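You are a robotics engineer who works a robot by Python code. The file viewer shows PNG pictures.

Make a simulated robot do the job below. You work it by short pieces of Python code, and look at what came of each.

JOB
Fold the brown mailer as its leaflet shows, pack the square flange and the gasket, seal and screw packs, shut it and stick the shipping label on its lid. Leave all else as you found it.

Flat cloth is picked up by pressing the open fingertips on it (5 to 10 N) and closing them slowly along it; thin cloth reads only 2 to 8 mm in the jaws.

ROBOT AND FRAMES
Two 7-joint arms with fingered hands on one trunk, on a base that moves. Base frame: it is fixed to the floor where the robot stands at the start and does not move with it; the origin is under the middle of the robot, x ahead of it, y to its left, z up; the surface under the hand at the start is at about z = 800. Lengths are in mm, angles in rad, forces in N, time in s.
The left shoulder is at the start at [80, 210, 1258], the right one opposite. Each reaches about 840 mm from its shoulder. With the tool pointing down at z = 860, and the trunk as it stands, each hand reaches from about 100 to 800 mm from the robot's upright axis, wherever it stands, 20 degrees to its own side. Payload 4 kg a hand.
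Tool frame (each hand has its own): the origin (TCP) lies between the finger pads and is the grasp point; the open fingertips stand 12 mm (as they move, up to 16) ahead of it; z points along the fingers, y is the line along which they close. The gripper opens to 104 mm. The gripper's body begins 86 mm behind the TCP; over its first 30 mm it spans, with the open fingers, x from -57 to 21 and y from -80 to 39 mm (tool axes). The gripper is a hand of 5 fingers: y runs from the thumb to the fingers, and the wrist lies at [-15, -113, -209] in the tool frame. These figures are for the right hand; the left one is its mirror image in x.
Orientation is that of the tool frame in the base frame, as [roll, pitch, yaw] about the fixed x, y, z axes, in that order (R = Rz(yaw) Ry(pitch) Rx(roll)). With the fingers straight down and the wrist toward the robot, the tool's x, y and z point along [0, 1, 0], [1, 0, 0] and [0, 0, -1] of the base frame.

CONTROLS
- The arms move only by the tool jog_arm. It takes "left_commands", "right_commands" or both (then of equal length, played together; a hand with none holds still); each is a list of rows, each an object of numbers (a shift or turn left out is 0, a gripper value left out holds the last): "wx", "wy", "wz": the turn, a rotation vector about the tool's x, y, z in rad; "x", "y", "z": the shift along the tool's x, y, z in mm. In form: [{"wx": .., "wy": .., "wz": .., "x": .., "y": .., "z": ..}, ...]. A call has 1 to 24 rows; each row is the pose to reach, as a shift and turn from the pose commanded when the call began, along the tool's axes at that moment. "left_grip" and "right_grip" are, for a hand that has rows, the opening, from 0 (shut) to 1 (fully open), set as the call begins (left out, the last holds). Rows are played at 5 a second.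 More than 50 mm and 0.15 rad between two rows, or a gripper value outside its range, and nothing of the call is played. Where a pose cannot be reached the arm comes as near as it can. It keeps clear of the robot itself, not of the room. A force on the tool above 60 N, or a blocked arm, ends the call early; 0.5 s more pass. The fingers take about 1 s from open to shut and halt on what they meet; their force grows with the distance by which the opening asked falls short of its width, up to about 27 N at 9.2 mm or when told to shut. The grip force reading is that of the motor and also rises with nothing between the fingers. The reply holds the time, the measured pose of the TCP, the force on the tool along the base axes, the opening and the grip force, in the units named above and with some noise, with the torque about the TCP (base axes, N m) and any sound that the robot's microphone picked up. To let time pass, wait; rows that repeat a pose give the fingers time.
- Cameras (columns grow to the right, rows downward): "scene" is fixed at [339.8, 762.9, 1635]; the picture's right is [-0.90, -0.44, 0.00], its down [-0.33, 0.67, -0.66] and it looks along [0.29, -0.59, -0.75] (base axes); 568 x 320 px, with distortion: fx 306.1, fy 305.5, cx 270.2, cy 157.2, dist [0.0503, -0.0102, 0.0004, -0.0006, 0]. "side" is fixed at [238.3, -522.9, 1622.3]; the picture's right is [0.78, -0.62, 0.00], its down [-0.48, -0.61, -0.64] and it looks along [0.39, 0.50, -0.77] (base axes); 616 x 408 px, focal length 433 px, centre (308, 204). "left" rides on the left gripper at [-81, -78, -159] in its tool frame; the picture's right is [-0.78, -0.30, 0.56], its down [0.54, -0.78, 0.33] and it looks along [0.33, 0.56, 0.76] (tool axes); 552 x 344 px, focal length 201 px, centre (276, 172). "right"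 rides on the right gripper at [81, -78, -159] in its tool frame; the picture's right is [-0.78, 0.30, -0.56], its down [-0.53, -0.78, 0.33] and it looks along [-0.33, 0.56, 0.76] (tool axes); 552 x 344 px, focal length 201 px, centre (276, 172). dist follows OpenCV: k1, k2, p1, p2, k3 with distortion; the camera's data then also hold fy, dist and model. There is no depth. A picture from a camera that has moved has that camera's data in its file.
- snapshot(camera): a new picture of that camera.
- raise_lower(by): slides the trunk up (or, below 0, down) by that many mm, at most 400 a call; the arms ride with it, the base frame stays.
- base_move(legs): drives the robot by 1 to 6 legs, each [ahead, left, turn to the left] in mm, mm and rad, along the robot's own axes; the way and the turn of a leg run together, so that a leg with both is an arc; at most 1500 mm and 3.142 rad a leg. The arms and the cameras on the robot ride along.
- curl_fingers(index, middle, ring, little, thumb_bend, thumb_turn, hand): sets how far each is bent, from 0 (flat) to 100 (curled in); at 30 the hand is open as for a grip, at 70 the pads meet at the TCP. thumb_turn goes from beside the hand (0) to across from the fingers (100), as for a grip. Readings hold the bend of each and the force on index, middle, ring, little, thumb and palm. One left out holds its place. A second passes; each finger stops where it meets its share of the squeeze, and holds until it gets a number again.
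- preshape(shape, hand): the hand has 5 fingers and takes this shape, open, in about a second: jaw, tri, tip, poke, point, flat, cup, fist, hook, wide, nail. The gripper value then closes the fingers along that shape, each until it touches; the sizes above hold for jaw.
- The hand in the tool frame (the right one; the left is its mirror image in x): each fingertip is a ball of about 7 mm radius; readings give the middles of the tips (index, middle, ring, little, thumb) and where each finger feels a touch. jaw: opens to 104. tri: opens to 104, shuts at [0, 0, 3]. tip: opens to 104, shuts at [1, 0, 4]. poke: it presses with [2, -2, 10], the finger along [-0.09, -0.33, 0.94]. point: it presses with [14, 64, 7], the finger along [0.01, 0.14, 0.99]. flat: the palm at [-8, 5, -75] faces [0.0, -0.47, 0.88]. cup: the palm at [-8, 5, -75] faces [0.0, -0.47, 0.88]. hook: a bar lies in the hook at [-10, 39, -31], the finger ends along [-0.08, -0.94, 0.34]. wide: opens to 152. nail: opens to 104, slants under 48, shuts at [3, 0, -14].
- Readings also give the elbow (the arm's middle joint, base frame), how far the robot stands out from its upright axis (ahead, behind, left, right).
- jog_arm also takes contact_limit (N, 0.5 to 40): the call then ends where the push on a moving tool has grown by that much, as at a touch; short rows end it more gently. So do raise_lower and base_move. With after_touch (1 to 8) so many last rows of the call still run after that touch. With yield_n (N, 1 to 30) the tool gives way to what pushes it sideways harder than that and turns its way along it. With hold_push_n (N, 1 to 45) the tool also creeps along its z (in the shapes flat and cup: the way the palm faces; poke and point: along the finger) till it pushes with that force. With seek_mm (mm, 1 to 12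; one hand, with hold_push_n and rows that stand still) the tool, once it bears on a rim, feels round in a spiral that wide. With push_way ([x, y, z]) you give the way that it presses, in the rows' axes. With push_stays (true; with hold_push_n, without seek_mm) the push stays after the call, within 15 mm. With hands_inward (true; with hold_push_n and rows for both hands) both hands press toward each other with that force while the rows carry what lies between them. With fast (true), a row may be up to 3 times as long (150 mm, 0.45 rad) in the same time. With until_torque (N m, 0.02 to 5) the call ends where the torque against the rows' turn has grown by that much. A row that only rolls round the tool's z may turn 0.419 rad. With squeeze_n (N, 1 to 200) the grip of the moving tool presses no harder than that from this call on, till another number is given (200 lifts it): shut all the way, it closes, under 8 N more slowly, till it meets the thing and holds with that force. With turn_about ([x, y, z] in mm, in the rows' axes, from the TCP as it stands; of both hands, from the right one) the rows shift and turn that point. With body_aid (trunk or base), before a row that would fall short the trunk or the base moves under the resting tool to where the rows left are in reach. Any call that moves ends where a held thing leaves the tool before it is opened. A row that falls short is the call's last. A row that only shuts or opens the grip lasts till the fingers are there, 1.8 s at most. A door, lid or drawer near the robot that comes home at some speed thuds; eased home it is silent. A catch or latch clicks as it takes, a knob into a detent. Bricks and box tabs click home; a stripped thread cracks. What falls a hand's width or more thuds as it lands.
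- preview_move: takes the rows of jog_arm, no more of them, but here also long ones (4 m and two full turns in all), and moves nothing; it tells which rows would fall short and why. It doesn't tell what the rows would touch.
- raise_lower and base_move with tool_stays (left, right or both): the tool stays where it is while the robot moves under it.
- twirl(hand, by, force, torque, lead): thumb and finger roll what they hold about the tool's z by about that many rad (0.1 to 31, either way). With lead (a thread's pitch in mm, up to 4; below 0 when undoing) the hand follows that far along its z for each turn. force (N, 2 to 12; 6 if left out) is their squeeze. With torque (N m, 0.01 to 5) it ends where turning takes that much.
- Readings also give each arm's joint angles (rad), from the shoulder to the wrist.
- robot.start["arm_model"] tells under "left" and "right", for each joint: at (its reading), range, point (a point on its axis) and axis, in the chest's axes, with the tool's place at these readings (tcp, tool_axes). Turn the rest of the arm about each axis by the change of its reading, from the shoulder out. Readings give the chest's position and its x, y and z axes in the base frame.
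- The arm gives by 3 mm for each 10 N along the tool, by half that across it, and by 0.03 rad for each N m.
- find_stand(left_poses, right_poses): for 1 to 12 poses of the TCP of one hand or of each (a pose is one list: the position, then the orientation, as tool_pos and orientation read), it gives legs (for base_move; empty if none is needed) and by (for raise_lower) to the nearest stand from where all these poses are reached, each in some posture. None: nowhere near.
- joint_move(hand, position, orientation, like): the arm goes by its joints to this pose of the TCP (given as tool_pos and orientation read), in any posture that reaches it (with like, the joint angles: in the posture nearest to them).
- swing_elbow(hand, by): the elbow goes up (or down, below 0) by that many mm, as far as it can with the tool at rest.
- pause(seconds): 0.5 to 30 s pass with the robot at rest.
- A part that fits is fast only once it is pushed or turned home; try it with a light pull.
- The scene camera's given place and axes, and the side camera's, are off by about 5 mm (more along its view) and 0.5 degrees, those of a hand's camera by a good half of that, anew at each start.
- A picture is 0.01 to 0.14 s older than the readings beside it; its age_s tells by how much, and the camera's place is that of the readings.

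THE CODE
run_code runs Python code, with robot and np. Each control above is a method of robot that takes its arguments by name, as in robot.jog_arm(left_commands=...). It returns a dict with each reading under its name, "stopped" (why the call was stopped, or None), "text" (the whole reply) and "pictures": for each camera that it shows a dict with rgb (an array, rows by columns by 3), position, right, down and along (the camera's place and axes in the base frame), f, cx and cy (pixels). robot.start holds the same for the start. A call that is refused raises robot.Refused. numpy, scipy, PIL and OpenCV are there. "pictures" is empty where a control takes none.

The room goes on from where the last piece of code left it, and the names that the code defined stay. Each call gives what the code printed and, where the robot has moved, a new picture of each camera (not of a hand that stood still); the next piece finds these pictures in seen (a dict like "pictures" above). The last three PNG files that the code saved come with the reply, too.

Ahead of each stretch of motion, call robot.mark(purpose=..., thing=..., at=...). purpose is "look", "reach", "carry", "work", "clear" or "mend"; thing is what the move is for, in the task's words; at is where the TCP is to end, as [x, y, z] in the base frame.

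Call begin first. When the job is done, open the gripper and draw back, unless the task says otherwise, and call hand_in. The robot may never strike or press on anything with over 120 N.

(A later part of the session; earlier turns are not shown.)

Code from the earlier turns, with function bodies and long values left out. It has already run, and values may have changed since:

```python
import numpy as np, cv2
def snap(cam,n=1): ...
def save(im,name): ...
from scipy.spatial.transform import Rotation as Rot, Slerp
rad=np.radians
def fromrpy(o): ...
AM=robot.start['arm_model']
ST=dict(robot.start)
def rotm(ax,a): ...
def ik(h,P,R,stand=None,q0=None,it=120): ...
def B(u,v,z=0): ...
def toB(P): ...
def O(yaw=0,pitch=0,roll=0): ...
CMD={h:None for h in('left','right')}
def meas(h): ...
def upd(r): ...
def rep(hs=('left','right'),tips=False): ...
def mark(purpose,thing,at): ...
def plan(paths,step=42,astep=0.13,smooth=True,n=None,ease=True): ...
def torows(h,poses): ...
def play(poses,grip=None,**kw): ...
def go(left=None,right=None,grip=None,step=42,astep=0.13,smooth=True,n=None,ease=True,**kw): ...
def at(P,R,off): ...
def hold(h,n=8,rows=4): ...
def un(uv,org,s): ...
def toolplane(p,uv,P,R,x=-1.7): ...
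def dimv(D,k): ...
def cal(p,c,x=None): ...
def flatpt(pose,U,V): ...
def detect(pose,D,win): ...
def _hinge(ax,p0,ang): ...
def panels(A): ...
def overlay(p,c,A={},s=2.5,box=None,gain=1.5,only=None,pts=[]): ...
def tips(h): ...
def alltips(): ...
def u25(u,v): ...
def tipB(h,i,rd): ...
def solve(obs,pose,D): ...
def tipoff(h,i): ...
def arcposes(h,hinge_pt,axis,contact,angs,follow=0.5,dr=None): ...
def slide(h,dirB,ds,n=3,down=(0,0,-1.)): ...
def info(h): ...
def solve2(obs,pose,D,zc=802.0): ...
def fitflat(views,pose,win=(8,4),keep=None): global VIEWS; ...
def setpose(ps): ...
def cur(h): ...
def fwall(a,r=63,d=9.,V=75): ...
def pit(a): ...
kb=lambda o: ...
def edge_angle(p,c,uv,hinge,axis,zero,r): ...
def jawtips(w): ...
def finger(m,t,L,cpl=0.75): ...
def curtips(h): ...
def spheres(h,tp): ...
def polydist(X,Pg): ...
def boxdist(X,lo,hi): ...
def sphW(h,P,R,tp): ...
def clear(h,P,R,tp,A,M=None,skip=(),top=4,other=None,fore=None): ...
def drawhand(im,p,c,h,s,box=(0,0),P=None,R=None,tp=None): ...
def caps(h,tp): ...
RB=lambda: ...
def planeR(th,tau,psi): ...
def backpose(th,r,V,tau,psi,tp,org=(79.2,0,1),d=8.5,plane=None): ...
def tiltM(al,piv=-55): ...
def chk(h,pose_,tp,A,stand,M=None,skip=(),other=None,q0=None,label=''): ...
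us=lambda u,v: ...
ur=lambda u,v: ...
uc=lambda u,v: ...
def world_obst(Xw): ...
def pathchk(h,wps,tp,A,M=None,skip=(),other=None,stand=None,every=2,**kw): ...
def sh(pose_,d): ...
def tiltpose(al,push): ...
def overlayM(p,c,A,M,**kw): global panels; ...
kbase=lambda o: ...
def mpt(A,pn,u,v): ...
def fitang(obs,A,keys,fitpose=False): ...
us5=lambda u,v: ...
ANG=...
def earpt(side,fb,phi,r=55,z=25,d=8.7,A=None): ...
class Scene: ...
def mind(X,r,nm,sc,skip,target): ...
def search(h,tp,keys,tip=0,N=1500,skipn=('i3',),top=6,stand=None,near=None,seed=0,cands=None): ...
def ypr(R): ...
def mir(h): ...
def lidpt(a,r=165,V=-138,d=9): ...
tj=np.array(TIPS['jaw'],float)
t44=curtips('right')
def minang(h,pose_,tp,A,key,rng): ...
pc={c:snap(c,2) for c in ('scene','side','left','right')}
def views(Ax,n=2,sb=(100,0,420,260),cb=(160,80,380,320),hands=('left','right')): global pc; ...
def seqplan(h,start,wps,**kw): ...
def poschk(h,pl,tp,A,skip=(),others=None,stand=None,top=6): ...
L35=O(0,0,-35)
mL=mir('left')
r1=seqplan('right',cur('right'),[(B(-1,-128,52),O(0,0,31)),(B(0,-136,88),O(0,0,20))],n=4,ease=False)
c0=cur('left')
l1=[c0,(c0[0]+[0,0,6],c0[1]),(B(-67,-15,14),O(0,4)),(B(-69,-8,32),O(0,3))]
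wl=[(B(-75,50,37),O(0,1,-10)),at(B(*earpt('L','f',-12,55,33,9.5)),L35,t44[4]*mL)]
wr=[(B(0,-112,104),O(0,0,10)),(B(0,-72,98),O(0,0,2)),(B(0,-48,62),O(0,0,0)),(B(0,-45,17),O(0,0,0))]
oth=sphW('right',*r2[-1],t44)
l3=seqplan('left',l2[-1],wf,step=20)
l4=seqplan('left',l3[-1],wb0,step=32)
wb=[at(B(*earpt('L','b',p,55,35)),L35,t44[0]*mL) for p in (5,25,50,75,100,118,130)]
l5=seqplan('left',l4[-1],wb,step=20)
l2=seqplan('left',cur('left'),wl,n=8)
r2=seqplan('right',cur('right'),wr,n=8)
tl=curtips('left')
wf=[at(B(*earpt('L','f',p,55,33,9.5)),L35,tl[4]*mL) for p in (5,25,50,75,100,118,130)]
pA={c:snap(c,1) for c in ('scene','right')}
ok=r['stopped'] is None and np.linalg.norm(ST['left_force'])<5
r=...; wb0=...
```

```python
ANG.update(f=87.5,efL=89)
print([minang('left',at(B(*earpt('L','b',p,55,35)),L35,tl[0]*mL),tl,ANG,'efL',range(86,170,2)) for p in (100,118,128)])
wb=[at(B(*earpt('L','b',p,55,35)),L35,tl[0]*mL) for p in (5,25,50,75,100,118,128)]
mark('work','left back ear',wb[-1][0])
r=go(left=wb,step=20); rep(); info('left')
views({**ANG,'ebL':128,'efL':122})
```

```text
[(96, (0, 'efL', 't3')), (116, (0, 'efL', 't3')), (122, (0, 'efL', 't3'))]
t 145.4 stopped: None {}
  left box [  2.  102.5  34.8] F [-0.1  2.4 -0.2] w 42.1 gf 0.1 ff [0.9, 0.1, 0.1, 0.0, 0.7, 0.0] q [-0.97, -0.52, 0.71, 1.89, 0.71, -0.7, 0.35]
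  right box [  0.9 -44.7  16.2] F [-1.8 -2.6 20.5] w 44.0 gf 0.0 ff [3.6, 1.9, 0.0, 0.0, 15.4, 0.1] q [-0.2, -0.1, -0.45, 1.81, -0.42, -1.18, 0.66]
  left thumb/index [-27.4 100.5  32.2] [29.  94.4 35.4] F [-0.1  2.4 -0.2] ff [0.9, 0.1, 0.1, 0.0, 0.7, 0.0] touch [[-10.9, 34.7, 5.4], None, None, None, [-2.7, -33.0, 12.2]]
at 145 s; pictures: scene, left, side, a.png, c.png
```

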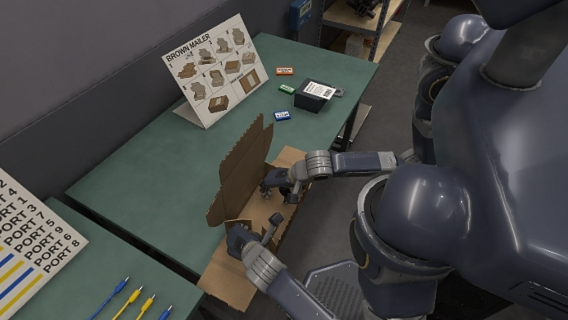

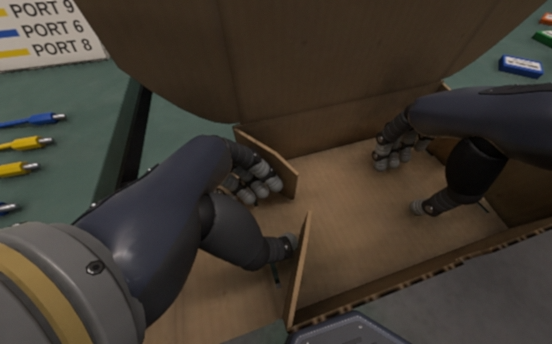

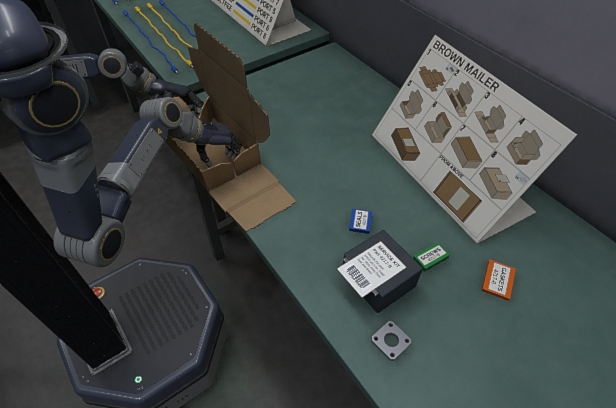

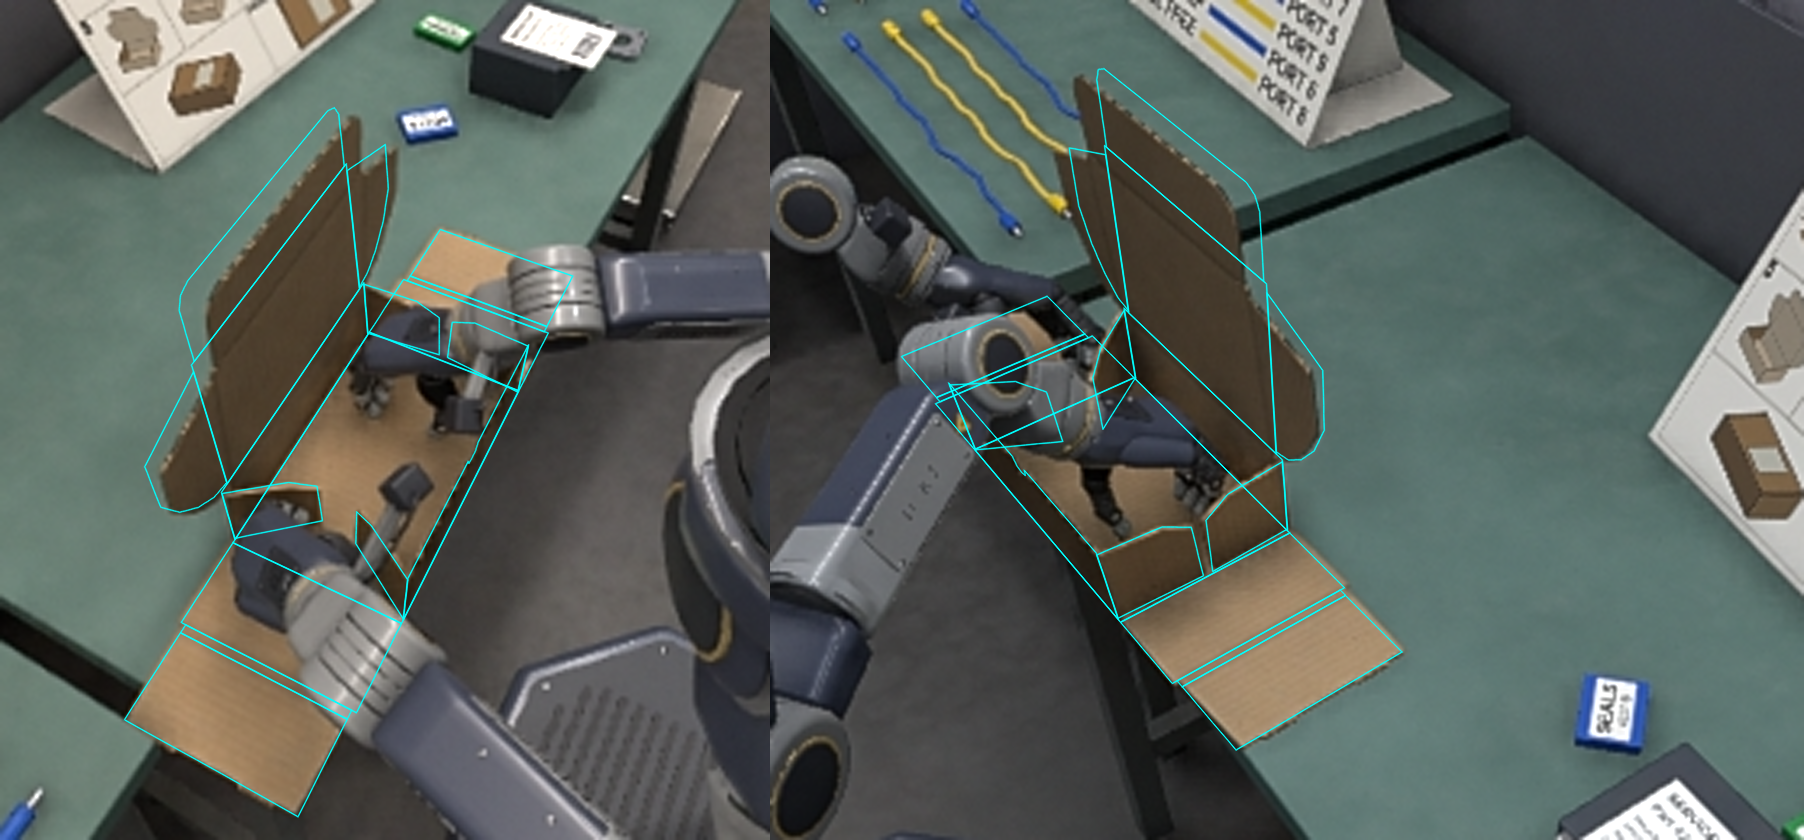

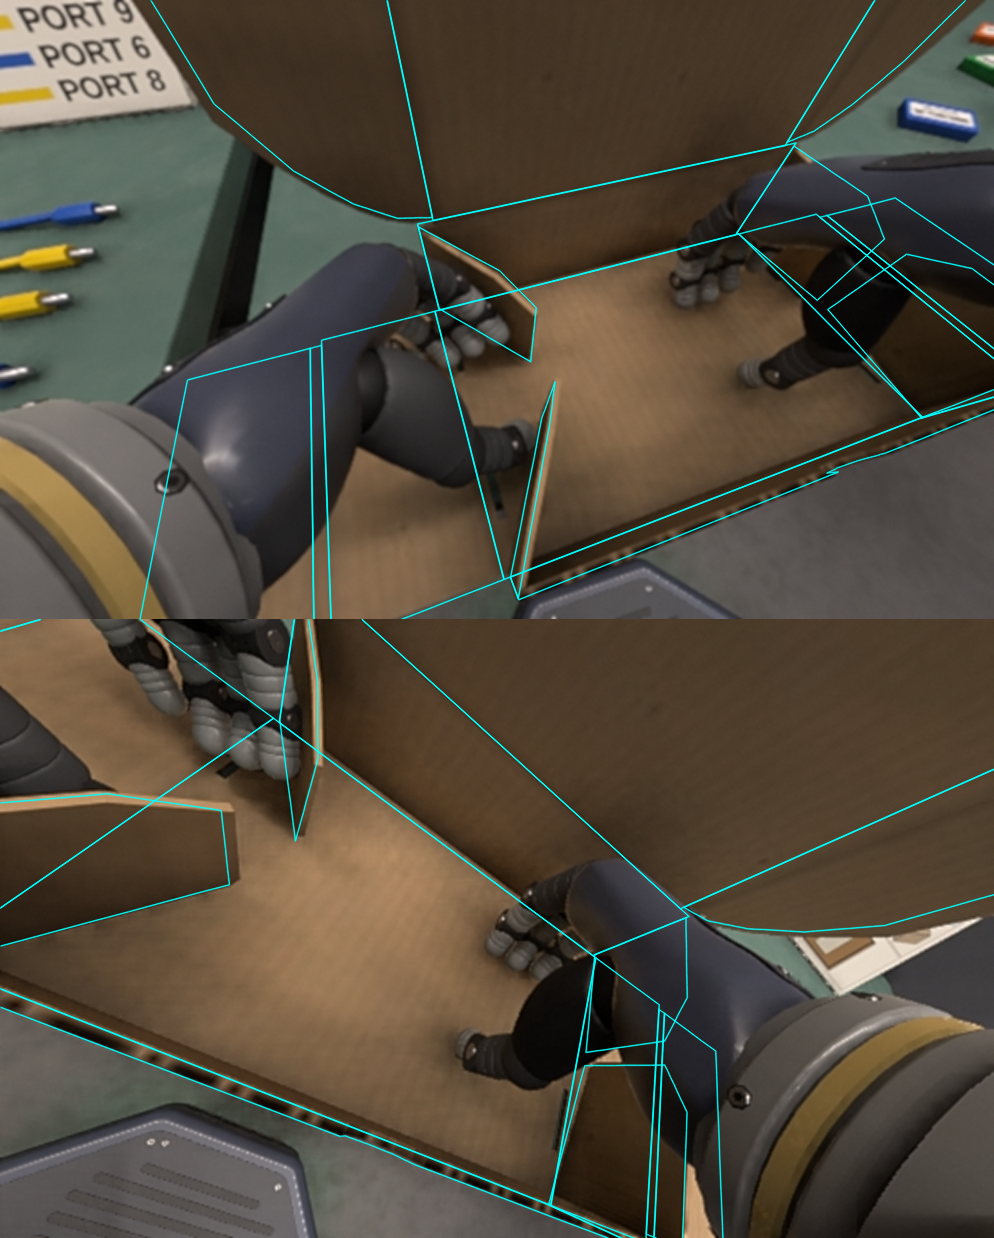

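```python
ANG.update(b=89,lid=3.5,ebL=85,efL=89,f=88)
a=overlay(pc['scene'],'scene',ANG,s=5,box=(185,100,295,240),gain=1.3,only=['b','lid','tuck','dL','dR'])
b=overlay(pc['side'],'side',ANG,s=4,box=(170,10,300,185),gain=1.3,only=['b','lid','tuck','dL','dR'])
save(np.hstack([a,b]),'a.png')
```

```text
at 145 s; pictures: a.png
```

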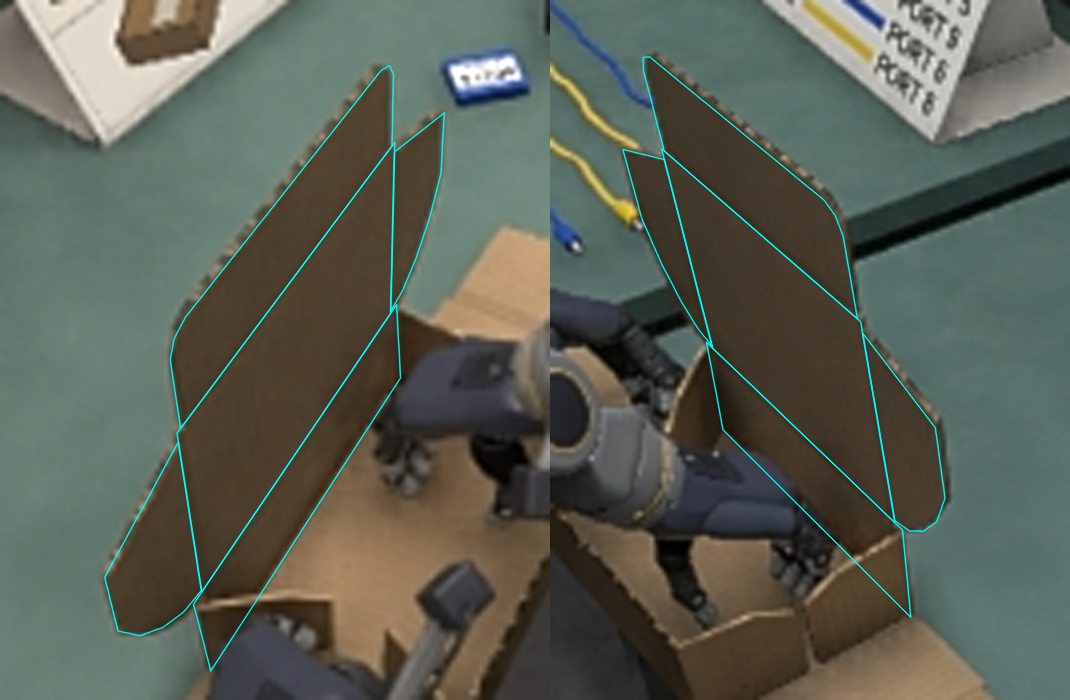

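```python
from scipy.optimize import minimize
LW,LS,LI=77.2,7.3,75.0
def chain(x):
    a=np.radians(np.cumsum(x)); P=[np.array([0,1.5])]
    for L,t in zip((LW,LS,LI),a): P.append(P[-1]+L*np.array([np.cos(t),np.sin(t)]))
    return np.array(P)
def segd(C,a,b):
    d=b-a; t=np.clip((C-a)@d/(d@d),0,1); return np.linalg.norm(C-a-t[:,None]*d,axis=1),t
class Side:
    def __init__(s,side,x=(0,0,0),x0=(0,0,0),My=150.,dy=42.):
        s.sg=1 if side=='L' else -1; s.side=side; s.x=np.array(x,float); s.x0=np.array(x0,float); s.My=My; s.dy=dy
    def step(s,X,r,nm):
        Xb=toB(X); C=np.c_[s.sg*Xb[:,1]-126,Xb[:,2]]; out=[]
        for w in (79.2,75,75):
            dU=np.maximum(np.abs(Xb[:,0])-w,0); out.append(np.where(dU<r,np.sqrt(np.maximum(r*r-dU*dU,0))+1.4,-99))
        near=(np.max(out,0)>0)&(np.linalg.norm(C,axis=1)<220); C=C[near]; out=[o[near] for o in out]; nm=nm[near]
        def pens(x):
            P=chain(x); return [np.maximum(o-segd(C,P[i],P[i+1])[0],0) for i,o in enumerate(out)]
        def E(x):
            d=np.abs(x-s.x0); e=np.where(d<s.dy,.5*d*d/s.dy,d-s.dy/2).sum()*s.My*np.pi/180
            if len(C): e+=.5*4*sum((p**2).sum() for p in pens(x))
            P=chain(x); e+=.5*10*(max(0,x[0]-90)**2+min(0,x[0])**2)+.5*1*max(0,x[1]-108)**2+.5*1*max(0,x[2]-115)**2
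            if P[3][0]<0 and P[3][1]<75 and x.sum()>200: e+=.5*10*(max(0,P[3][0]+6.5)**2+max(0,3-P[3][1])**2)
            return e+1e-3*((x-s.x)**2).sum()
        s.x=minimize(E,s.x,method='L-BFGS-B',bounds=[(a-8,a+8) for a in s.x]).x
        d=s.x-s.x0; s.x0+=np.sign(d)*np.maximum(np.abs(d)-s.dy,0)
        s.con={}
        if len(C):
            P=chain(s.x)
            for i,p in enumerate(pens(s.x)):
                t=segd(C,P[i],P[i+1])[1]
                for j in np.nonzero(p>.02)[0]:
                    k=('wpi'[i],str(nm[j])); s.con[k]=(round(s.con.get(k,(0,))[0]+4*p[j],1),round(t[j]*(LW,LS,LI)[i]))
    def A(s): return {'s'+s.side:s.x[0],'p'+s.side:s.x[1],'i'+s.side:s.x[2]}
def simpath(S,h,pl,ws,start,w0,A,others=None,sub=6,stand=None,show=True):
    prev=start; pw=w0; q=None
    for i,(p,w) in enumerate(zip(pl,ws)):
        sl=Slerp([0,1],Rot.from_matrix([prev[1],p[1]]))
        for f in np.arange(1,sub+1)/sub:
            S.step(*sphW(h,prev[0]*(1-f)+p[0]*f,sl([f]).as_matrix()[0],jawtips(pw*(1-f)+w*f)))
        prev=p; pw=w
        if show:
            s=ik(h,*p,stand,q0=q,it=50); q=s['q']
            cl=[c for c in clear(h,*p,jawtips(w),{**A,**S.A()},top=30,other=others,fore=s) if c[1] not in S.A()][:2]
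            print(i,'w',round(w),np.round(S.x).tolist(),S.con,'| mg %.2f e%.0f'%(s['margin'],s['err']),cl)
def HS(side,tau,up=0,pro=0):
    "handshake: index on top; tau: fingers turned inward; up: fingers raised; pro: pronation toward palm-down"
    s=1 if side=='L' else -1
    z=np.array([np.cos(rad(tau)),-s*np.sin(rad(tau)),0]); y=np.array([np.sin(rad(tau)),s*np.cos(rad(tau)),0])
    R=np.array([np.cross(y,z),y,z]).T
    R=rotm(np.array([0,-1.,0]),rad(up))@R
    return RB()@rotm(np.array([1.,0,0]),s*rad(pro))@R
def sp(side,al,r,U,d=8.4):
    s=1 if side=='L' else -1; a=rad(al)
    return B(U,s*(126+r*np.cos(a)+d*np.sin(a)),1.5+r*np.sin(a)-d*np.cos(a))
print(np.round(HS('L',45),2),np.round(O(-90,55,0),2),ypr(HS('L',45)))
oth=sphW('right',*meas('right'),curtips('right'))
for tau in (30,45,60):
  for pro in (0,20,40):
    for w in (44,104):
      R=HS('L',tau,0,pro); tp=jawtips(w)
      chk('left',at(sp('L',0,62,-64,14),R,tp[0]*mL),tp,ANG,None,other=oth,label=f'{tau} {pro} {w}')
```

```text
solution.py:74: UserWarning: Gimbal lock detected. Setting third angle to zero since it is not possible to uniquely determine all angles.
[[ 0.   0.7  0.7]
 [ 0.   0.7 -0.7]
 [-1.   0.   0. ]] [[ 1.  -0.  -0. ]
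 [-0.  -0.6 -0.8]
 [ 0.   0.8 -0.6]] [45, 0, -90]
30 0 44 left [-82. 165. -18.] err 0/0 mg 0.61 [-0.6, -0.5, -0.2, 1.1, 0.9, 1.3, 1.1] elb [ 137.  622. 1008.] [(4, 'pL', 'i2'), (4, 'sL', 'i2'), (5, 'iL', 'i2'), (11, 'table', 'm3')]
30 0 104 left [-96. 140. -18.] err 0/0 mg 0.62 [-0.5, -0.5, -0.3, 1.1, 0.9, 1.3, 1.0] elb [ 129.  605. 1007.] [(4, 'sL', 'i2'), (9, 'pL', 'i2'), (11, 'table', 'm3'), (14, 'iL', 'i2')]
30 20 44 left [-82. 169. -26.] err 0/0 mg 0.60 [-0.5, -0.5, -0.1, 1.1, 0.8, 1.3, 0.8] elb [ 123.  604. 1010.] [(-2, 'sL', 'i2'), (-1, 'pL', 'i2'), (1, 'iL', 'i2'), (11, 'table', 'i3')]
30 20 104 left [-96. 144. -34.] err 0/0 mg 0.63 [-0.3, -0.5, -0.2, 1.0, 0.7, 1.3, 0.8] elb [ 121.  584. 1006.] [(3, 'sL', 'i2'), (8, 'pL', 'i2'), (11, 'table', 'm3'), (14, 'iL', 'i2')]
30 40 44 left [-82. 174. -32.] err 0/0 mg 0.59 [-0.3, -0.6, -0.1, 1.1, 0.6, 1.2, 0.6] elb [ 110.  583. 1013.] [(-7, 'sL', 'i2'), (-5, 'pL', 'i2'), (1, 'iL', 'i2'), (11, 'table', 'i3')]
30 40 104 left [-96. 155. -48.] err 0/0 mg 0.63 [-0.2, -0.5, -0.2, 1.0, 0.5, 1.3, 0.6] elb [ 114.  565. 1006.] [(2, 'sL', 'i2'), (8, 'pL', 'i2'), (11, 'table', 'i3'), (12, 'iL', 'm2')]
45 0 44 left [-87. 171. -18.] err 0/0 mg 0.53 [-0.9, -0.6, 0.0, 1.1, 0.8, 1.2, 1.2] elb [ 161.  674. 1024.] [(4, 'iL', 'i2'), (4, 'pL', 'i2'), (4, 'sL', 'i2'), (11, 'table', 'm3')]
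45 0 104 left [-108.  150.  -18.] err 0/0 mg 0.53 [-0.8, -0.6, -0.1, 1.1, 0.9, 1.3, 1.2] elb [ 155.  667. 1022.] [(4, 'sL', 'i2'), (6, 'pL', 'i2'), (11, 'iL', 'i2'), (11, 'table', 'm3')]
45 20 44 left [-87. 174. -24.] err 0/0 mg 0.47 [-0.9, -0.7, 0.0, 1.2, 0.8, 1.1, 0.9] elb [ 149.  681. 1036.] [(-4, 'iL', 'i2'), (-4, 'pL', 'i2'), (-2, 'sL', 'i2'), (11, 'table', 'i3')]
45 20 104 left [-108.  154.  -31.] err 0/0 mg 0.49 [-0.8, -0.7, -0.1, 1.2, 0.8, 1.2, 0.8] elb [ 143.  670. 1031.] [(1, 'sL', 'i2'), (4, 'pL', 'i2'), (9, 'iL', 'i2'), (11, 'table', 'm3')]
45 40 44 left [-87. 178. -28.] err 0/0 mg 0.42 [-0.7, -0.7, 0.1, 1.3, 0.7, 1.0, 0.6] elb [ 112.  660. 1045.] [(-9, 'pL', 'i2'), (-9, 'sL', 'i2'), (-5, 'iL', 'i2'), (11, 'table', 'i3')]
45 40 104 left [-108.  162.  -42.] err 0/0 mg 0.45 [-0.6, -0.7, -0.0, 1.2, 0.7, 1.1, 0.5] elb [ 109.  648. 1040.] [(-1, 'sL', 'i2'), (3, 'pL', 'i2'), (8, 'iL', 'm2'), (11, 'table', 'm3')]
60 0 44 left [-91. 177. -18.] err 0/0 mg 0.47 [-1.0, -0.7, 0.2, 1.1, 0.6, 1.2, 1.5] elb [ 175.  699. 1036.] [(3, 'iL', 'i1'), (4, 'pL', 'i2'), (4, 'sL', 'i2'), (10, 'table', 'm2')]
60 0 104 left [-116.  162.  -18.] err 0/0 mg 0.46 [-1.0, -0.7, 0.1, 1.1, 0.6, 1.2, 1.4] elb [ 171.  700. 1038.] [(4, 'pL', 'i2'), (4, 'sL', 'i2'), (7, 'iL', 'i2'), (10, 'table', 'm3')]
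60 20 44 left [-91. 180. -22.] err 0/0 mg 0.34 [-1.1, -0.8, 0.2, 1.3, 0.7, 1.0, 1.1] elb [ 166.  724. 1063.] [(-10, 'iL', 'i1'), (-4, 'pL', 'i2'), (-2, 'sL', 'i2'), (10, 'table', 'm2')]
60 20 104 left [-116.  166.  -27.] err 0/0 mg 0.34 [-1.1, -0.8, 0.1, 1.3, 0.8, 1.1, 1.0] elb [ 169.  725. 1063.] [(-1, 'sL', 'i2'), (1, 'pL', 'i2'), (3, 'iL', 'i2'), (11, 'table', 'm3')]
60 40 44 left [-91. 183. -24.] err 0/0 mg 0.27 [-0.9, -0.9, 0.2, 1.5, 0.7, 0.8, 0.6] elb [ 134.  719. 1080.] [(-9, 'iL', 'm1'), (-8, 'pL', 'i2'), (-7, 'sL', 'i2'), (10, 'table', 'm2')]
60 40 104 left [-116.  172.  -33.] err 0/0 mg 0.27 [-0.9, -0.9, 0.1, 1.4, 0.8, 0.8, 0.6] elb [ 135.  719. 1079.] [(-6, 'sL', 'i2'), (-2, 'pL', 'i2'), (3, 'iL', 'm2'), (11, 'table', 'm3')]
at 145 s; pictures: none, as the robot has not moved
```

```python
import warnings; warnings.filterwarnings('ignore')
def SZ(side,s_,z,U): return B(U,(1 if side=='L' else -1)*(126+s_),z)
def RO(side,p): return O(-90 if side=='L' else 90,p,0)
def slerp(R1,R2,f): return Slerp([0,1],Rot.from_matrix([R1,R2]))([f]).as_matrix()[0]
def liftpath(side,w,U0=-64,Ra=None):
    h='left' if side=='L' else 'right'; m=mir(h); ti=jawtips(w)[0]*m
    Ra=HS(side,45,0,8) if Ra is None else Ra; Rb=RO(side,58)
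    st=at(sp(side,0,60,U0,14),Ra,ti)
    W=[at(sp(side,10,60,U0),Ra,ti),at(sp(side,30,64,U0+4),slerp(Ra,Rb,.15),ti),at(sp(side,52,78,-48),slerp(Ra,Rb,.45),ti),at(sp(side,72,102,-32),slerp(Ra,Rb,.78),ti),
       at(SZ(side,2,124,-18),Rb,ti),at(SZ(side,-32,116,-16),RO(side,50),ti),at(SZ(side,-53,94,-16),RO(side,38),ti),at(SZ(side,-59,78,-16),RO(side,30),ti)]
    return st,W
st,W=liftpath('L',62)
pl=seqplan('left',st,W,step=22,astep=0.13)
A1={**ANG,'b':86,'lid':0}
S=Side('L'); simpath(S,'left',pl,[62]*len(pl),st,62,A1,oth)
print('thumb',toB(pl[-1][0]+pl[-1][1]@(jawtips(62)[4]*mL)))
```

```text
0 w 62 [7.0, 0.0, -0.0] {('p', 'i2'): (np.float64(0.3), 2)} | mg 0.48 e0 [(11, 'table', 'm3'), (34, 'base', 't3')]
1 w 62 [19.0, -0.0, -0.0] {('w', 'i3'): (np.float64(1.1), 60)} | mg 0.46 e0 [(9, 'table', 'm3'), (33, 'base', 't3')]
2 w 62 [26.0, -0.0, -0.0] {('w', 'i3'): (np.float64(1.5), 63)} | mg 0.46 e0 [(5, 'table', 'r3'), (35, 'base', 't3')]
3 w 62 [33.0, -0.0, -0.0] {('w', 'i3'): (np.float64(1.8), 66)} | mg 0.47 e0 [(0, 'table', 'r3'), (36, 'base', 't3')]
4 w 62 [38.0, -0.0, -0.0] {('w', 'i3'): (np.float64(2.0), 69)} | mg 0.49 e0 [(-2, 'table', 'l3'), (37, 'base', 't3')]
5 w 62 [43.0, -0.0, -0.0] {('w', 'i3'): (np.float64(2.1), 72)} | mg 0.51 e0 [(0, 'table', 'l3'), (38, 'base', 't3')]
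6 w 62 [47.0, -0.0, -0.0] {('w', 'i3'): (np.float64(1.5), 75), ('p', 'i3'): (np.float64(0.5), 0)} | mg 0.54 e0 [(10, 'table', 'l3'), (40, 'base', 't3')]
7 w 62 [52.0, 0.0, -0.0] {('w', 'i3'): (np.float64(0.9), 77), ('p', 'i3'): (np.float64(1.1), 1)} | mg 0.53 e0 [(21, 'table', 'l3'), (41, 'base', 't3')]
8 w 62 [57.0, 2.0, -0.0] {('p', 'i3'): (np.float64(1.8), 4)} | mg 0.48 e0 [(29, 'table', 'palm'), (43, 'base', 't3')]
9 w 62 [61.0, 4.0, 0.0] {('p', 'i3'): (np.float64(0.8), 7), ('i', 'i3'): (np.float64(1.0), 1)} | mg 0.44 e0 [(29, 'table', 't3'), (42, 'efL', 'i3')]
10 w 62 [65.0, 6.0, 3.0] {('i', 'i3'): (np.float64(1.7), 6)} | mg 0.40 e0 [(22, 'table', 't3'), (39, 'efL', 'i3')]
11 w 62 [67.0, 8.0, 5.0] {('i', 'i3'): (np.float64(1.6), 11)} | mg 0.37 e0 [(18, 'table', 't3'), (38, 'efL', 'i3')]
12 w 62 [68.0, 10.0, 7.0] {('i', 'i3'): (np.float64(1.5), 17)} | mg 0.35 e0 [(21, 'table', 't3'), (39, 'efL', 'i3')]
13 w 62 [71.0, 13.0, 10.0] {('i', 'i3'): (np.float64(1.5), 25)} | mg 0.28 e0 [(31, 'table', 't3'), (39, 'efL', 'i3')]
14 w 62 [75.0, 16.0, 13.0] {('i', 'i3'): (np.float64(1.4), 35)} | mg 0.20 e0 [(33, 'table2', 'fore'), (42, 'efL', 'i3')]
15 w 62 [80.0, 17.0, 15.0] {('i', 'i3'): (np.float64(0.6), 39), ('i', 'm3'): (np.float64(0.7), 39)} | mg 0.12 e0 [(36, 'table2', 'fore'), (38, 'ebL', 't3')]
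16 w 62 [90.0, 20.0, 17.0] {('i', 'i3'): (np.float64(0.7), 37), ('i', 'm3'): (np.float64(0.9), 38)} | mg 0.13 e0 [(21, 'efL', 't3'), (22, 'ebL', 't3')]
17 w 62 [90.0, 33.0, 29.0] {('i', 'i3'): (np.float64(1.4), 43), ('i', 'm3'): (np.float64(1.0), 43)} | mg 0.15 e0 [(7, 'efL', 't3'), (12, 'ebL', 't3')]
18 w 62 [90.0, 45.0, 37.0] {('w', 't3'): (np.float64(2.8), 49), ('i', 'i3'): (np.float64(1.8), 47), ('i', 'm3'): (np.float64(1.0), 47)} | mg 0.16 e0 [(1, 'efL', 't3'), (9, 'ebL', 't3')]
19 w 62 [90.0, 60.0, 38.0] {('w', 't3'): (np.float64(7.3), 42), ('i', 'i3'): (np.float64(1.9), 50), ('i', 'm3'): (np.float64(0.8), 50)} | mg 0.16 e0 [(0, 'efL', 't3'), (8, 'ebL', 't3')]
20 w 62 [90.0, 65.0, 38.0] {('w', 't3'): (np.float64(6.1), 40), ('i', 'i3'): (np.float64(1.9), 51), ('i', 'm3'): (np.float64(0.7), 52)} | mg 0.15 e0 [(0, 'efL', 't3'), (8, 'ebL', 't3')]
thumb [-10.3 133.6  41.3]
at 145 s; pictures: none, as the robot has not moved
```

```python
print(np.round(AM['left']['range'],2).tolist())
t62=jawtips(62)
for yw in (-90,-78,-65):
  for p,P in ((58,SZ('L',2,124,-18)),(38,SZ('L',-53,94,-16)),(15,SZ('L',-48,48,-16))):
    for ro in (0,):
      chk('left',at(P,O(yw,p,ro),t62[0]*mL),t62,{**A1,'sL':90,'pL':108,'iL':72},None,other=oth,label=f'{yw} {p}')
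```

```text
[[-1.87, 1.87], [-1.15, 2.16], [-2.57, 2.57], [0.03, 2.57], [-2.86, 2.86], [-2.01, 2.01], [-3.0, 3.0]]
-90 58 left [-12. 151.  94.] err 0/0 mg 0.11 [-1.8, -0.6, 1.6, 1.1, 2.2, -1.7, -1.9] elb [ 292.  684. 1005.] [(34, 'sL', 't3'), (36, 'ebL', 't3'), (36, 'efL', 't3'), (37, 'pL', 'i3')]
-90 38 left [-10. 105.  74.] err 0/0 mg 0.16 [-1.7, -0.5, 1.6, 1.4, 1.9, -1.4, -1.7] elb [282. 675. 999.] [(-2, 'sL', 't3'), (0, 'efL', 't3'), (5, 'iL', 't3'), (9, 'ebL', 't3')]
-90 15 left [-10. 115.  42.] err 0/0 mg 0.11 [-1.8, -0.5, 1.5, 1.6, 1.4, -1.4, -1.4] elb [ 291.  677. 1000.] [(16, 'sL', 't3'), (18, 'ebL', 't3'), (18, 'efL', 't3'), (22, 'table', 't3')]
-78 58 left [-17. 152.  94.] err 0/0 mg 0.39 [-1.4, -0.4, 1.5, 1.3, 2.1, -1.6, -1.9] elb [237. 644. 985.] [(34, 'sL', 't3'), (37, 'efL', 't3'), (37, 'pL', 'i3'), (40, 'iL', 'i3')]
-78 38 left [-17. 106.  74.] err 0/0 mg 0.60 [-1.3, -0.4, 1.3, 1.6, 1.7, -1.4, -1.6] elb [226. 632. 981.] [(-2, 'sL', 't3'), (0, 'efL', 't3'), (5, 'iL', 't3'), (20, 'pL', 't3')]
-78 15 left [-18. 116.  42.] err 0/0 mg 0.48 [-1.4, -0.4, 1.4, 1.7, 1.2, -1.4, -1.3] elb [240. 629. 978.] [(16, 'sL', 't3'), (17, 'iL', 'l2'), (17, 'pL', 'l2'), (18, 'efL', 't3')]
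-65 58 left [-23. 152.  94.] err 0/0 mg 0.56 [-1.1, -0.6, 1.1, 1.4, -0.8, 1.3, 1.1] elb [ 182.  670. 1012.] [(33, 'sL', 't3'), (35, 'efL', 't3'), (36, 'pL', 't3'), (40, 'iL', 't3')]
-65 38 left [-24. 104.  74.] err 0/0 mg 0.70 [-0.8, -0.5, 0.9, 1.7, 1.7, -1.2, -1.6] elb [171. 618. 991.] [(-5, 'sL', 't3'), (-2, 'efL', 't3'), (2, 'iL', 't3'), (15, 'pL', 't2')]
-65 15 left [-26. 114.  42.] err 0/0 mg 0.70 [-1.1, -0.5, 1.0, 1.8, 1.2, -1.1, -1.2] elb [197. 638. 991.] [(7, 'iL', 'l3'), (7, 'pL', 'l3'), (12, 'sL', 't3'), (14, 'efL', 't3')]
at 145 s; pictures: none, as the robot has not moved
```

```python
def RO(side,p,yw=80): return O(-yw if side=='L' else yw,p,0)
def liftpath(side,w,U0=-64,Ra=None,Ue=-14):
    h='left' if side=='L' else 'right'; m=mir(h); ti=jawtips(w)[0]*m
    Ra=HS(side,45,0,8) if Ra is None else Ra; Rb=RO(side,58)
    st=at(sp(side,0,60,U0,14),Ra,ti)
    W=[at(sp(side,12,60,U0),Ra,ti),at(sp(side,36,64,U0),slerp(Ra,Rb,.12),ti),at(sp(side,58,80,U0+6),slerp(Ra,Rb,.45),ti),at(sp(side,74,102,-38),slerp(Ra,Rb,.78),ti),
       at(SZ(side,3,124,Ue-4),Rb,ti),at(SZ(side,-30,116,Ue),RO(side,50),ti),at(SZ(side,-51,94,Ue),RO(side,38),ti),at(SZ(side,-57,78,Ue),RO(side,30),ti)]
    return st,W
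st,W=liftpath('L',62)
Ra=st[1]
# lid push on the way out
for U in (40,55,70):
    P=(B(U,150,62),L35); print(U,[(a,[c for c in clear('left',*P,tl,{**ANG,'b':a,'lid':0,'ebL':85},top=30) if c[1] in('dL','ebL')]) for a in (90,84,78,72)])
wA=[(B(12,136,46),L35),(B(52,152,62),L35)]
wB=[(B(15,180,72),O(0,0,-40)),at(B(-62,200,78),slerp(O(0,0,-40),Ra,.55),t62[0]*mL),at(B(-112,192,30),slerp(O(0,0,-40),Ra,.93),t62[0]*mL),at(B(-100,187,-10),Ra,t62[0]*mL),st]
pA=seqplan('left',cur('left'),wA,step=30); pB=seqplan('left',pA[-1],wB,step=40,astep=.14); pC=seqplan('left',st,W,step=26,astep=0.135)
q=None
for p in pA+pB+pC:
    s=ik('left',*p,None,q0=q,it=30); q=s['q']; print(np.round(q,2).tolist(),round(s['err']),end=' | ')
poschk('left',pB,t62,A1,others=oth)
end=(SZ('L',-3.7,30,-8),RO('L',8))
allp=pA+pB+pC+[end]
def prev_rows(h,poses):
    idx=np.unique(np.linspace(0,len(poses)-1,min(len(poses),24)).round().astype(int))
    rows=torows(h,[poses[i] for i in idx]); print(len(poses),robot.preview_move(**{h+'_commands':rows})['text'])
prev_rows('left',allp)
```

```text
40 [(90, [(0, 'dL', 'palm'), (10, 'ebL', 't3')]), (84, [(6, 'dL', 'i1'), (10, 'ebL', 't3')]), (78, [(10, 'ebL', 'i3'), (14, 'dL', 'i1')]), (72, [(9, 'ebL', 'i3'), (22, 'dL', 'i1')])]
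55 [(90, [(0, 'dL', 'palm'), (11, 'ebL', 't3')]), (84, [(-1, 'dL', 'palm'), (11, 'ebL', 't3')]), (78, [(3, 'dL', 'i1'), (11, 'ebL', 't3')]), (72, [(9, 'dL', 'i1'), (10, 'ebL', 't3')])]
70 [(90, [(3, 'dL', 'palm'), (13, 'ebL', 't3')]), (84, [(0, 'dL', 'palm'), (12, 'ebL', 't3')]), (78, [(-2, 'dL', 'palm'), (12, 'ebL', 't3')]), (72, [(0, 'dL', 'i1'), (11, 'ebL', 't3')])]
[-0.96, -0.52, 0.76, 1.89, 0.78, -0.73, 0.28] 0 | [-0.96, -0.51, 0.85, 1.88, 0.86, -0.79, 0.2] 0 | [-0.99, -0.46, 0.97, 1.86, 0.9, -0.88, 0.14] 0 | [-1.06, -0.36, 1.12, 1.82, 0.88, -0.98, 0.09] 0 | [-1.07, -0.3, 1.17, 1.81, 0.86, -1.03, 0.06] 0 | [-1.0, -0.36, 1.13, 1.83, 0.96, -1.03, 0.02] 0 | [-0.83, -0.49, 1.01, 1.86, 1.16, -0.97, -0.06] 0 | [-0.57, -0.6, 0.79, 1.89, 1.35, -0.84, -0.2] 0 | [-0.33, -0.69, 0.63, 1.89, 1.56, -0.79, -0.41] 0 | [-0.09, -0.74, 0.51, 1.86, 1.75, -0.84, -0.62] 0 | [0.14, -0.77, 0.43, 1.81, 1.86, -0.95, -0.77] 0 | [0.36, -0.79, 0.38, 1.73, 1.94, -1.09, -0.87] 0 | [0.55, -0.78, 0.33, 1.59, 1.98, -1.23, -0.97] 0 | [0.69, -0.74, 0.3, 1.42, 2.02, -1.35, -1.05] 0 | [0.78, -0.65, 0.26, 1.21, 2.02, -1.42, -1.13] 0 | [0.87, -0.57, 0.18, 1.13, 1.99, -1.39, -1.15] 0 | [0.92, -0.55, 0.14, 1.14, 1.96, -1.37, -1.14] 0 | [0.94, -0.59, 0.13, 1.2, 1.94, -1.37, -1.1] 0 | [0.91, -0.58, 0.15, 1.24, 1.93, -1.43, -1.12] 0 | [0.85, -0.53, 0.18, 1.23, 1.94, -1.5, -1.18] 0 | [0.77, -0.48, 0.22, 1.19, 1.95, -1.56, -1.24] 0 | [0.67, -0.42, 0.27, 1.16, 1.96, -1.61, -1.31] 0 | [0.55, -0.37, 0.34, 1.12, 1.97, -1.66, -1.37] 0 | [0.41, -0.32, 0.42, 1.1, 1.97, -1.71, -1.44] 0 | [0.25, -0.28, 0.53, 1.08, 1.96, -1.75, -1.5] 0 | [0.08, -0.23, 0.67, 1.07, 1.94, -1.79, -1.55] 0 | [-0.12, -0.19, 0.84, 1.07, 1.9, -1.83, -1.6] 0 | [-0.36, -0.15, 1.08, 1.08, 1.84, -1.88, -1.64] 0 | [-0.54, -0.02, 1.41, 1.09, 1.63, -1.99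, -1.67] 6 | [0.05, 0.07, 0.87, 1.12, 1.51, -1.99, -1.7] 25 | [0.31, 0.09, 0.51, 1.17, 1.52, -1.99, -1.72] 22 | [0.5, 0.12, 0.21, 1.21, 1.54, -1.99, -1.76] 15 | [0.54, 0.09, 0.08, 1.31, 1.51, -1.97, -1.75] 0 | [0.53, 0.05, 0.0, 1.42, 1.43, -1.88, -1.71] 0 | [0.52, 0.02, -0.05, 1.51, 1.32, -1.82, -1.67] 0 | [0.5, 0.01, -0.08, 1.58, 1.21, -1.77, -1.63] 0 | [0.49, 0.01, -0.09, 1.6, 1.17, -1.76, -1.61] 0 | left 12 rows, margin 0.42 err 0 [(1, 'iL', 'i2', 11), (1, 'pL', 'i2', 11), (1, 'sL', 'i2', 11), (11, 'table', 'm3', 11), (12, 'dL', 'i1', 0), (25, 'ebL', 't3', 0)]
38 every row is in reach
left fingertips at the last pose, as now bent (base frame): [[563.0, 405.0, 830.0], [580.0, 406.0, 831.0], [596.0, 408.0, 835.0], [611.0, 410.0, 847.0], [560.0, 461.0, 823.0]]
at 145 s; pictures: scene, side
```

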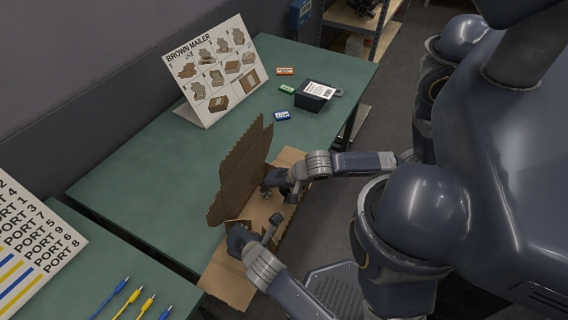

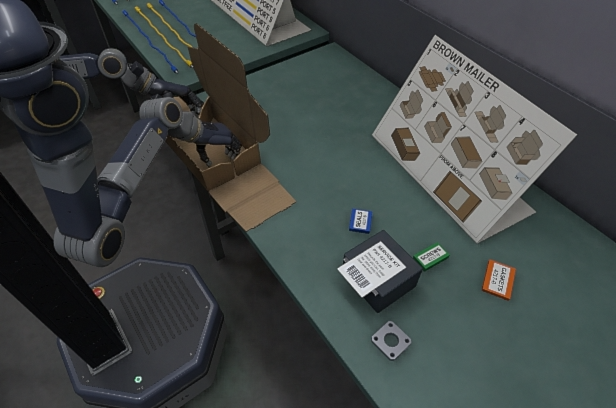

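```python
rr=robot.preview_move(left_commands=torows('left',[pA[0]])); print({k:v for k,v in rr.items() if k not in('pictures',)}.keys())
for P in [(B(45,135,85),L35),(B(55,132,88),L35),(B(50,135,75),O(0,0,-25)),(B(58,140,80),O(0,0,-20)),(B(62,145,70),O(0,0,-15))]:
    print(toB(P[0]),ypr(P[1]),[(a,[c for c in clear('left',*P,tl,{**ANG,'b':a,'lid':0,'ebL':85},top=30) if c[1] in('dL','ebL','lid')][:2]) for a in (90,82,76,70)])
```

```text
dict_keys(['stopped', 'text', 'every row is in reach', 'left fingertips at the last pose, as now bent (base frame)'])
[ 45. 135.  85.] [0, 0, -35] [(90, [(-13, 'dL', 'palm'), (2, 'ebL', 'i3')]), (82, [(-3, 'dL', 'm1'), (1, 'ebL', 'i3')]), (76, [(-1, 'ebL', 'i3'), (7, 'dL', 'm1')]), (70, [(-4, 'ebL', 'i3'), (18, 'dL', 'm1')])]
[ 55. 132.  88.] [0, 0, -35] [(90, [(-15, 'dL', 'palm'), (3, 'ebL', 't3')]), (82, [(-9, 'dL', 'm1'), (1, 'ebL', 't3')]), (76, [(-3, 'dL', 'm1'), (-1, 'ebL', 't3')]), (70, [(-4, 'ebL', 't3'), (9, 'dL', 'm2')])]
[ 50. 135.  75.] [0, 0, -25] [(90, [(-13, 'dL', 'palm'), (-3, 'ebL', 'i3')]), (82, [(-7, 'dL', 'm1'), (-4, 'ebL', 't3')]), (76, [(-5, 'ebL', 't3'), (1, 'dL', 'm1')]), (70, [(-5, 'ebL', 'i3'), (11, 'dL', 'm1')])]
[ 58. 140.  80.] [0, 0, -20] [(90, [(-14, 'dL', 'palm'), (3, 'ebL', 't3')]), (82, [(-10, 'dL', 'i1'), (2, 'ebL', 't3')]), (76, [(-6, 'dL', 'm1'), (1, 'ebL', 't3')]), (70, [(0, 'ebL', 'i3'), (6, 'dL', 'm1')])]
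[ 62. 145.  70.] [0, 0, -15] [(90, [(-15, 'dL', 'palm'), (8, 'ebL', 't3')]), (82, [(-12, 'dL', 'palm'), (7, 'ebL', 'i3')]), (76, [(-7, 'dL', 'i2'), (7, 'ebL', 'i3')]), (70, [(2, 'dL', 'm1'), (6, 'ebL', 'i3')])]
at 145 s; pictures: scene, side
```

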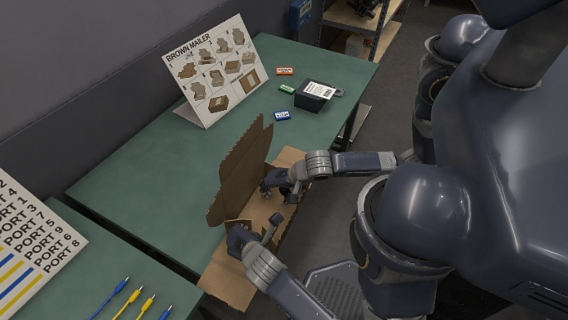

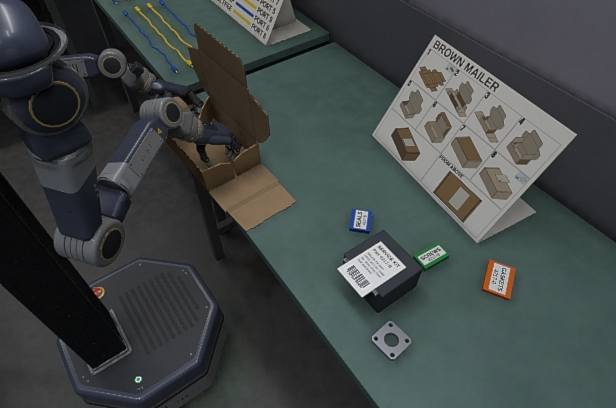

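```python
wA=[(B(14,138,50),O(0,0,-30)),(B(56,146,80),O(0,0,-20))]
mark('work','lid, tipped back out of the side flap\'s way',wA[-1][0])
r=go(left=wA,step=30); rep(('left',)); info('left')
st=at(sp('L',0,60,-64,16),Ra,t62[0]*mL)
wB=[(B(10,178,80),O(0,0,-34)),at(B(-62,200,78),slerp(O(0,0,-40),Ra,.55),t62[0]*mL),at(B(-112,192,30),slerp(O(0,0,-40),Ra,.93),t62[0]*mL),at(B(-100,187,-12),Ra,t62[0]*mL),st]
pB=plan({'left':wB},step=40,astep=.14)['left']; poschk('left',pB,t62,A1,others=oth)
mark('reach','left side flap, under its front edge',st[0])
r=play({'left':pB},grip={'left':0.59}); rep(tips=True)
views(A1)
```

```text
t 146.9 stopped: None {}
  left box [ 55.1 144.8  78.8] F [-0.9  2.2 -2.7] w 43.9 gf 0.1 ff [0.1, 2.9, 0.0, 0.0, 0.1, 0.1] q [-1.24, -0.25, 1.2, 1.96, 0.44, -1.16, 0.26]
  left thumb/index [ 25.9 143.   76.3] [ 83.3 137.6  77.3] F [-0.9  2.2 -2.7] ff [0.1, 2.9, 0.0, 0.0, 0.1, 0.1] touch [None, [4.9, 53.6, -42.6], None, None, None]
left 13 rows, margin 0.42 err 0 [(-10, 'dL', 'i1', 0), (3, 'iL', 'i2', 12), (3, 'pL', 'i2', 12), (3, 'sL', 'i2', 12), (11, 'table', 'm3', 12), (18, 'b', 'i3', 0)]
t 150.0 stopped: None {}
  left box [-93.2 164.4 -25.4] F [-0.4  0.1 -0.2] w 62.0 gf 0.1 ff [0.1, 0.0, 0.0, 0.0, 0.0, 0.1] q [0.35, -0.58, 0.13, 1.11, 2.52, -1.15, -1.35]
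    tips tool [[-6.1, 38.0, 3.8], [11.3, 38.3, 4.0], [27.5, 38.7, -0.3], [43.0, 40.3, -11.6], [0.1, -39.4, 2.5]] 
    tips box [[-63.7, 187.6, -15.9], [-63.3, 190.1, -33.1], [-66.0, 195.6, -48.7], [-72.9, 206.8, -62.8], [-119.2, 135.0, -29.7]]
  right box [  1.1 -44.8  16. ] F [-1.3 -1.9 21.6] w 44.8 gf 0.0 ff [7.5, 1.3, 0.0, 0.1, 13.1, 0.0] q [-0.2, -0.1, -0.45, 1.8, -0.42, -1.18, 0.66]
    tips tool [[5.5, 28.8, 4.7], [-12.2, 28.5, 4.0], [-26.9, 29.6, 0.6], [-42.2, 32.3, -10.8], [0.2, -29.6, 3.4]] 
    tips box [[29.9, -39.2, 11.4], [29.7, -56.9, 12.1], [30.9, -71.6, 15.5], [33.6, -86.9, 26.8], [-28.4, -44.7, 12.5]]
at 150 s; pictures: scene, left, side, a.png, c.png
```

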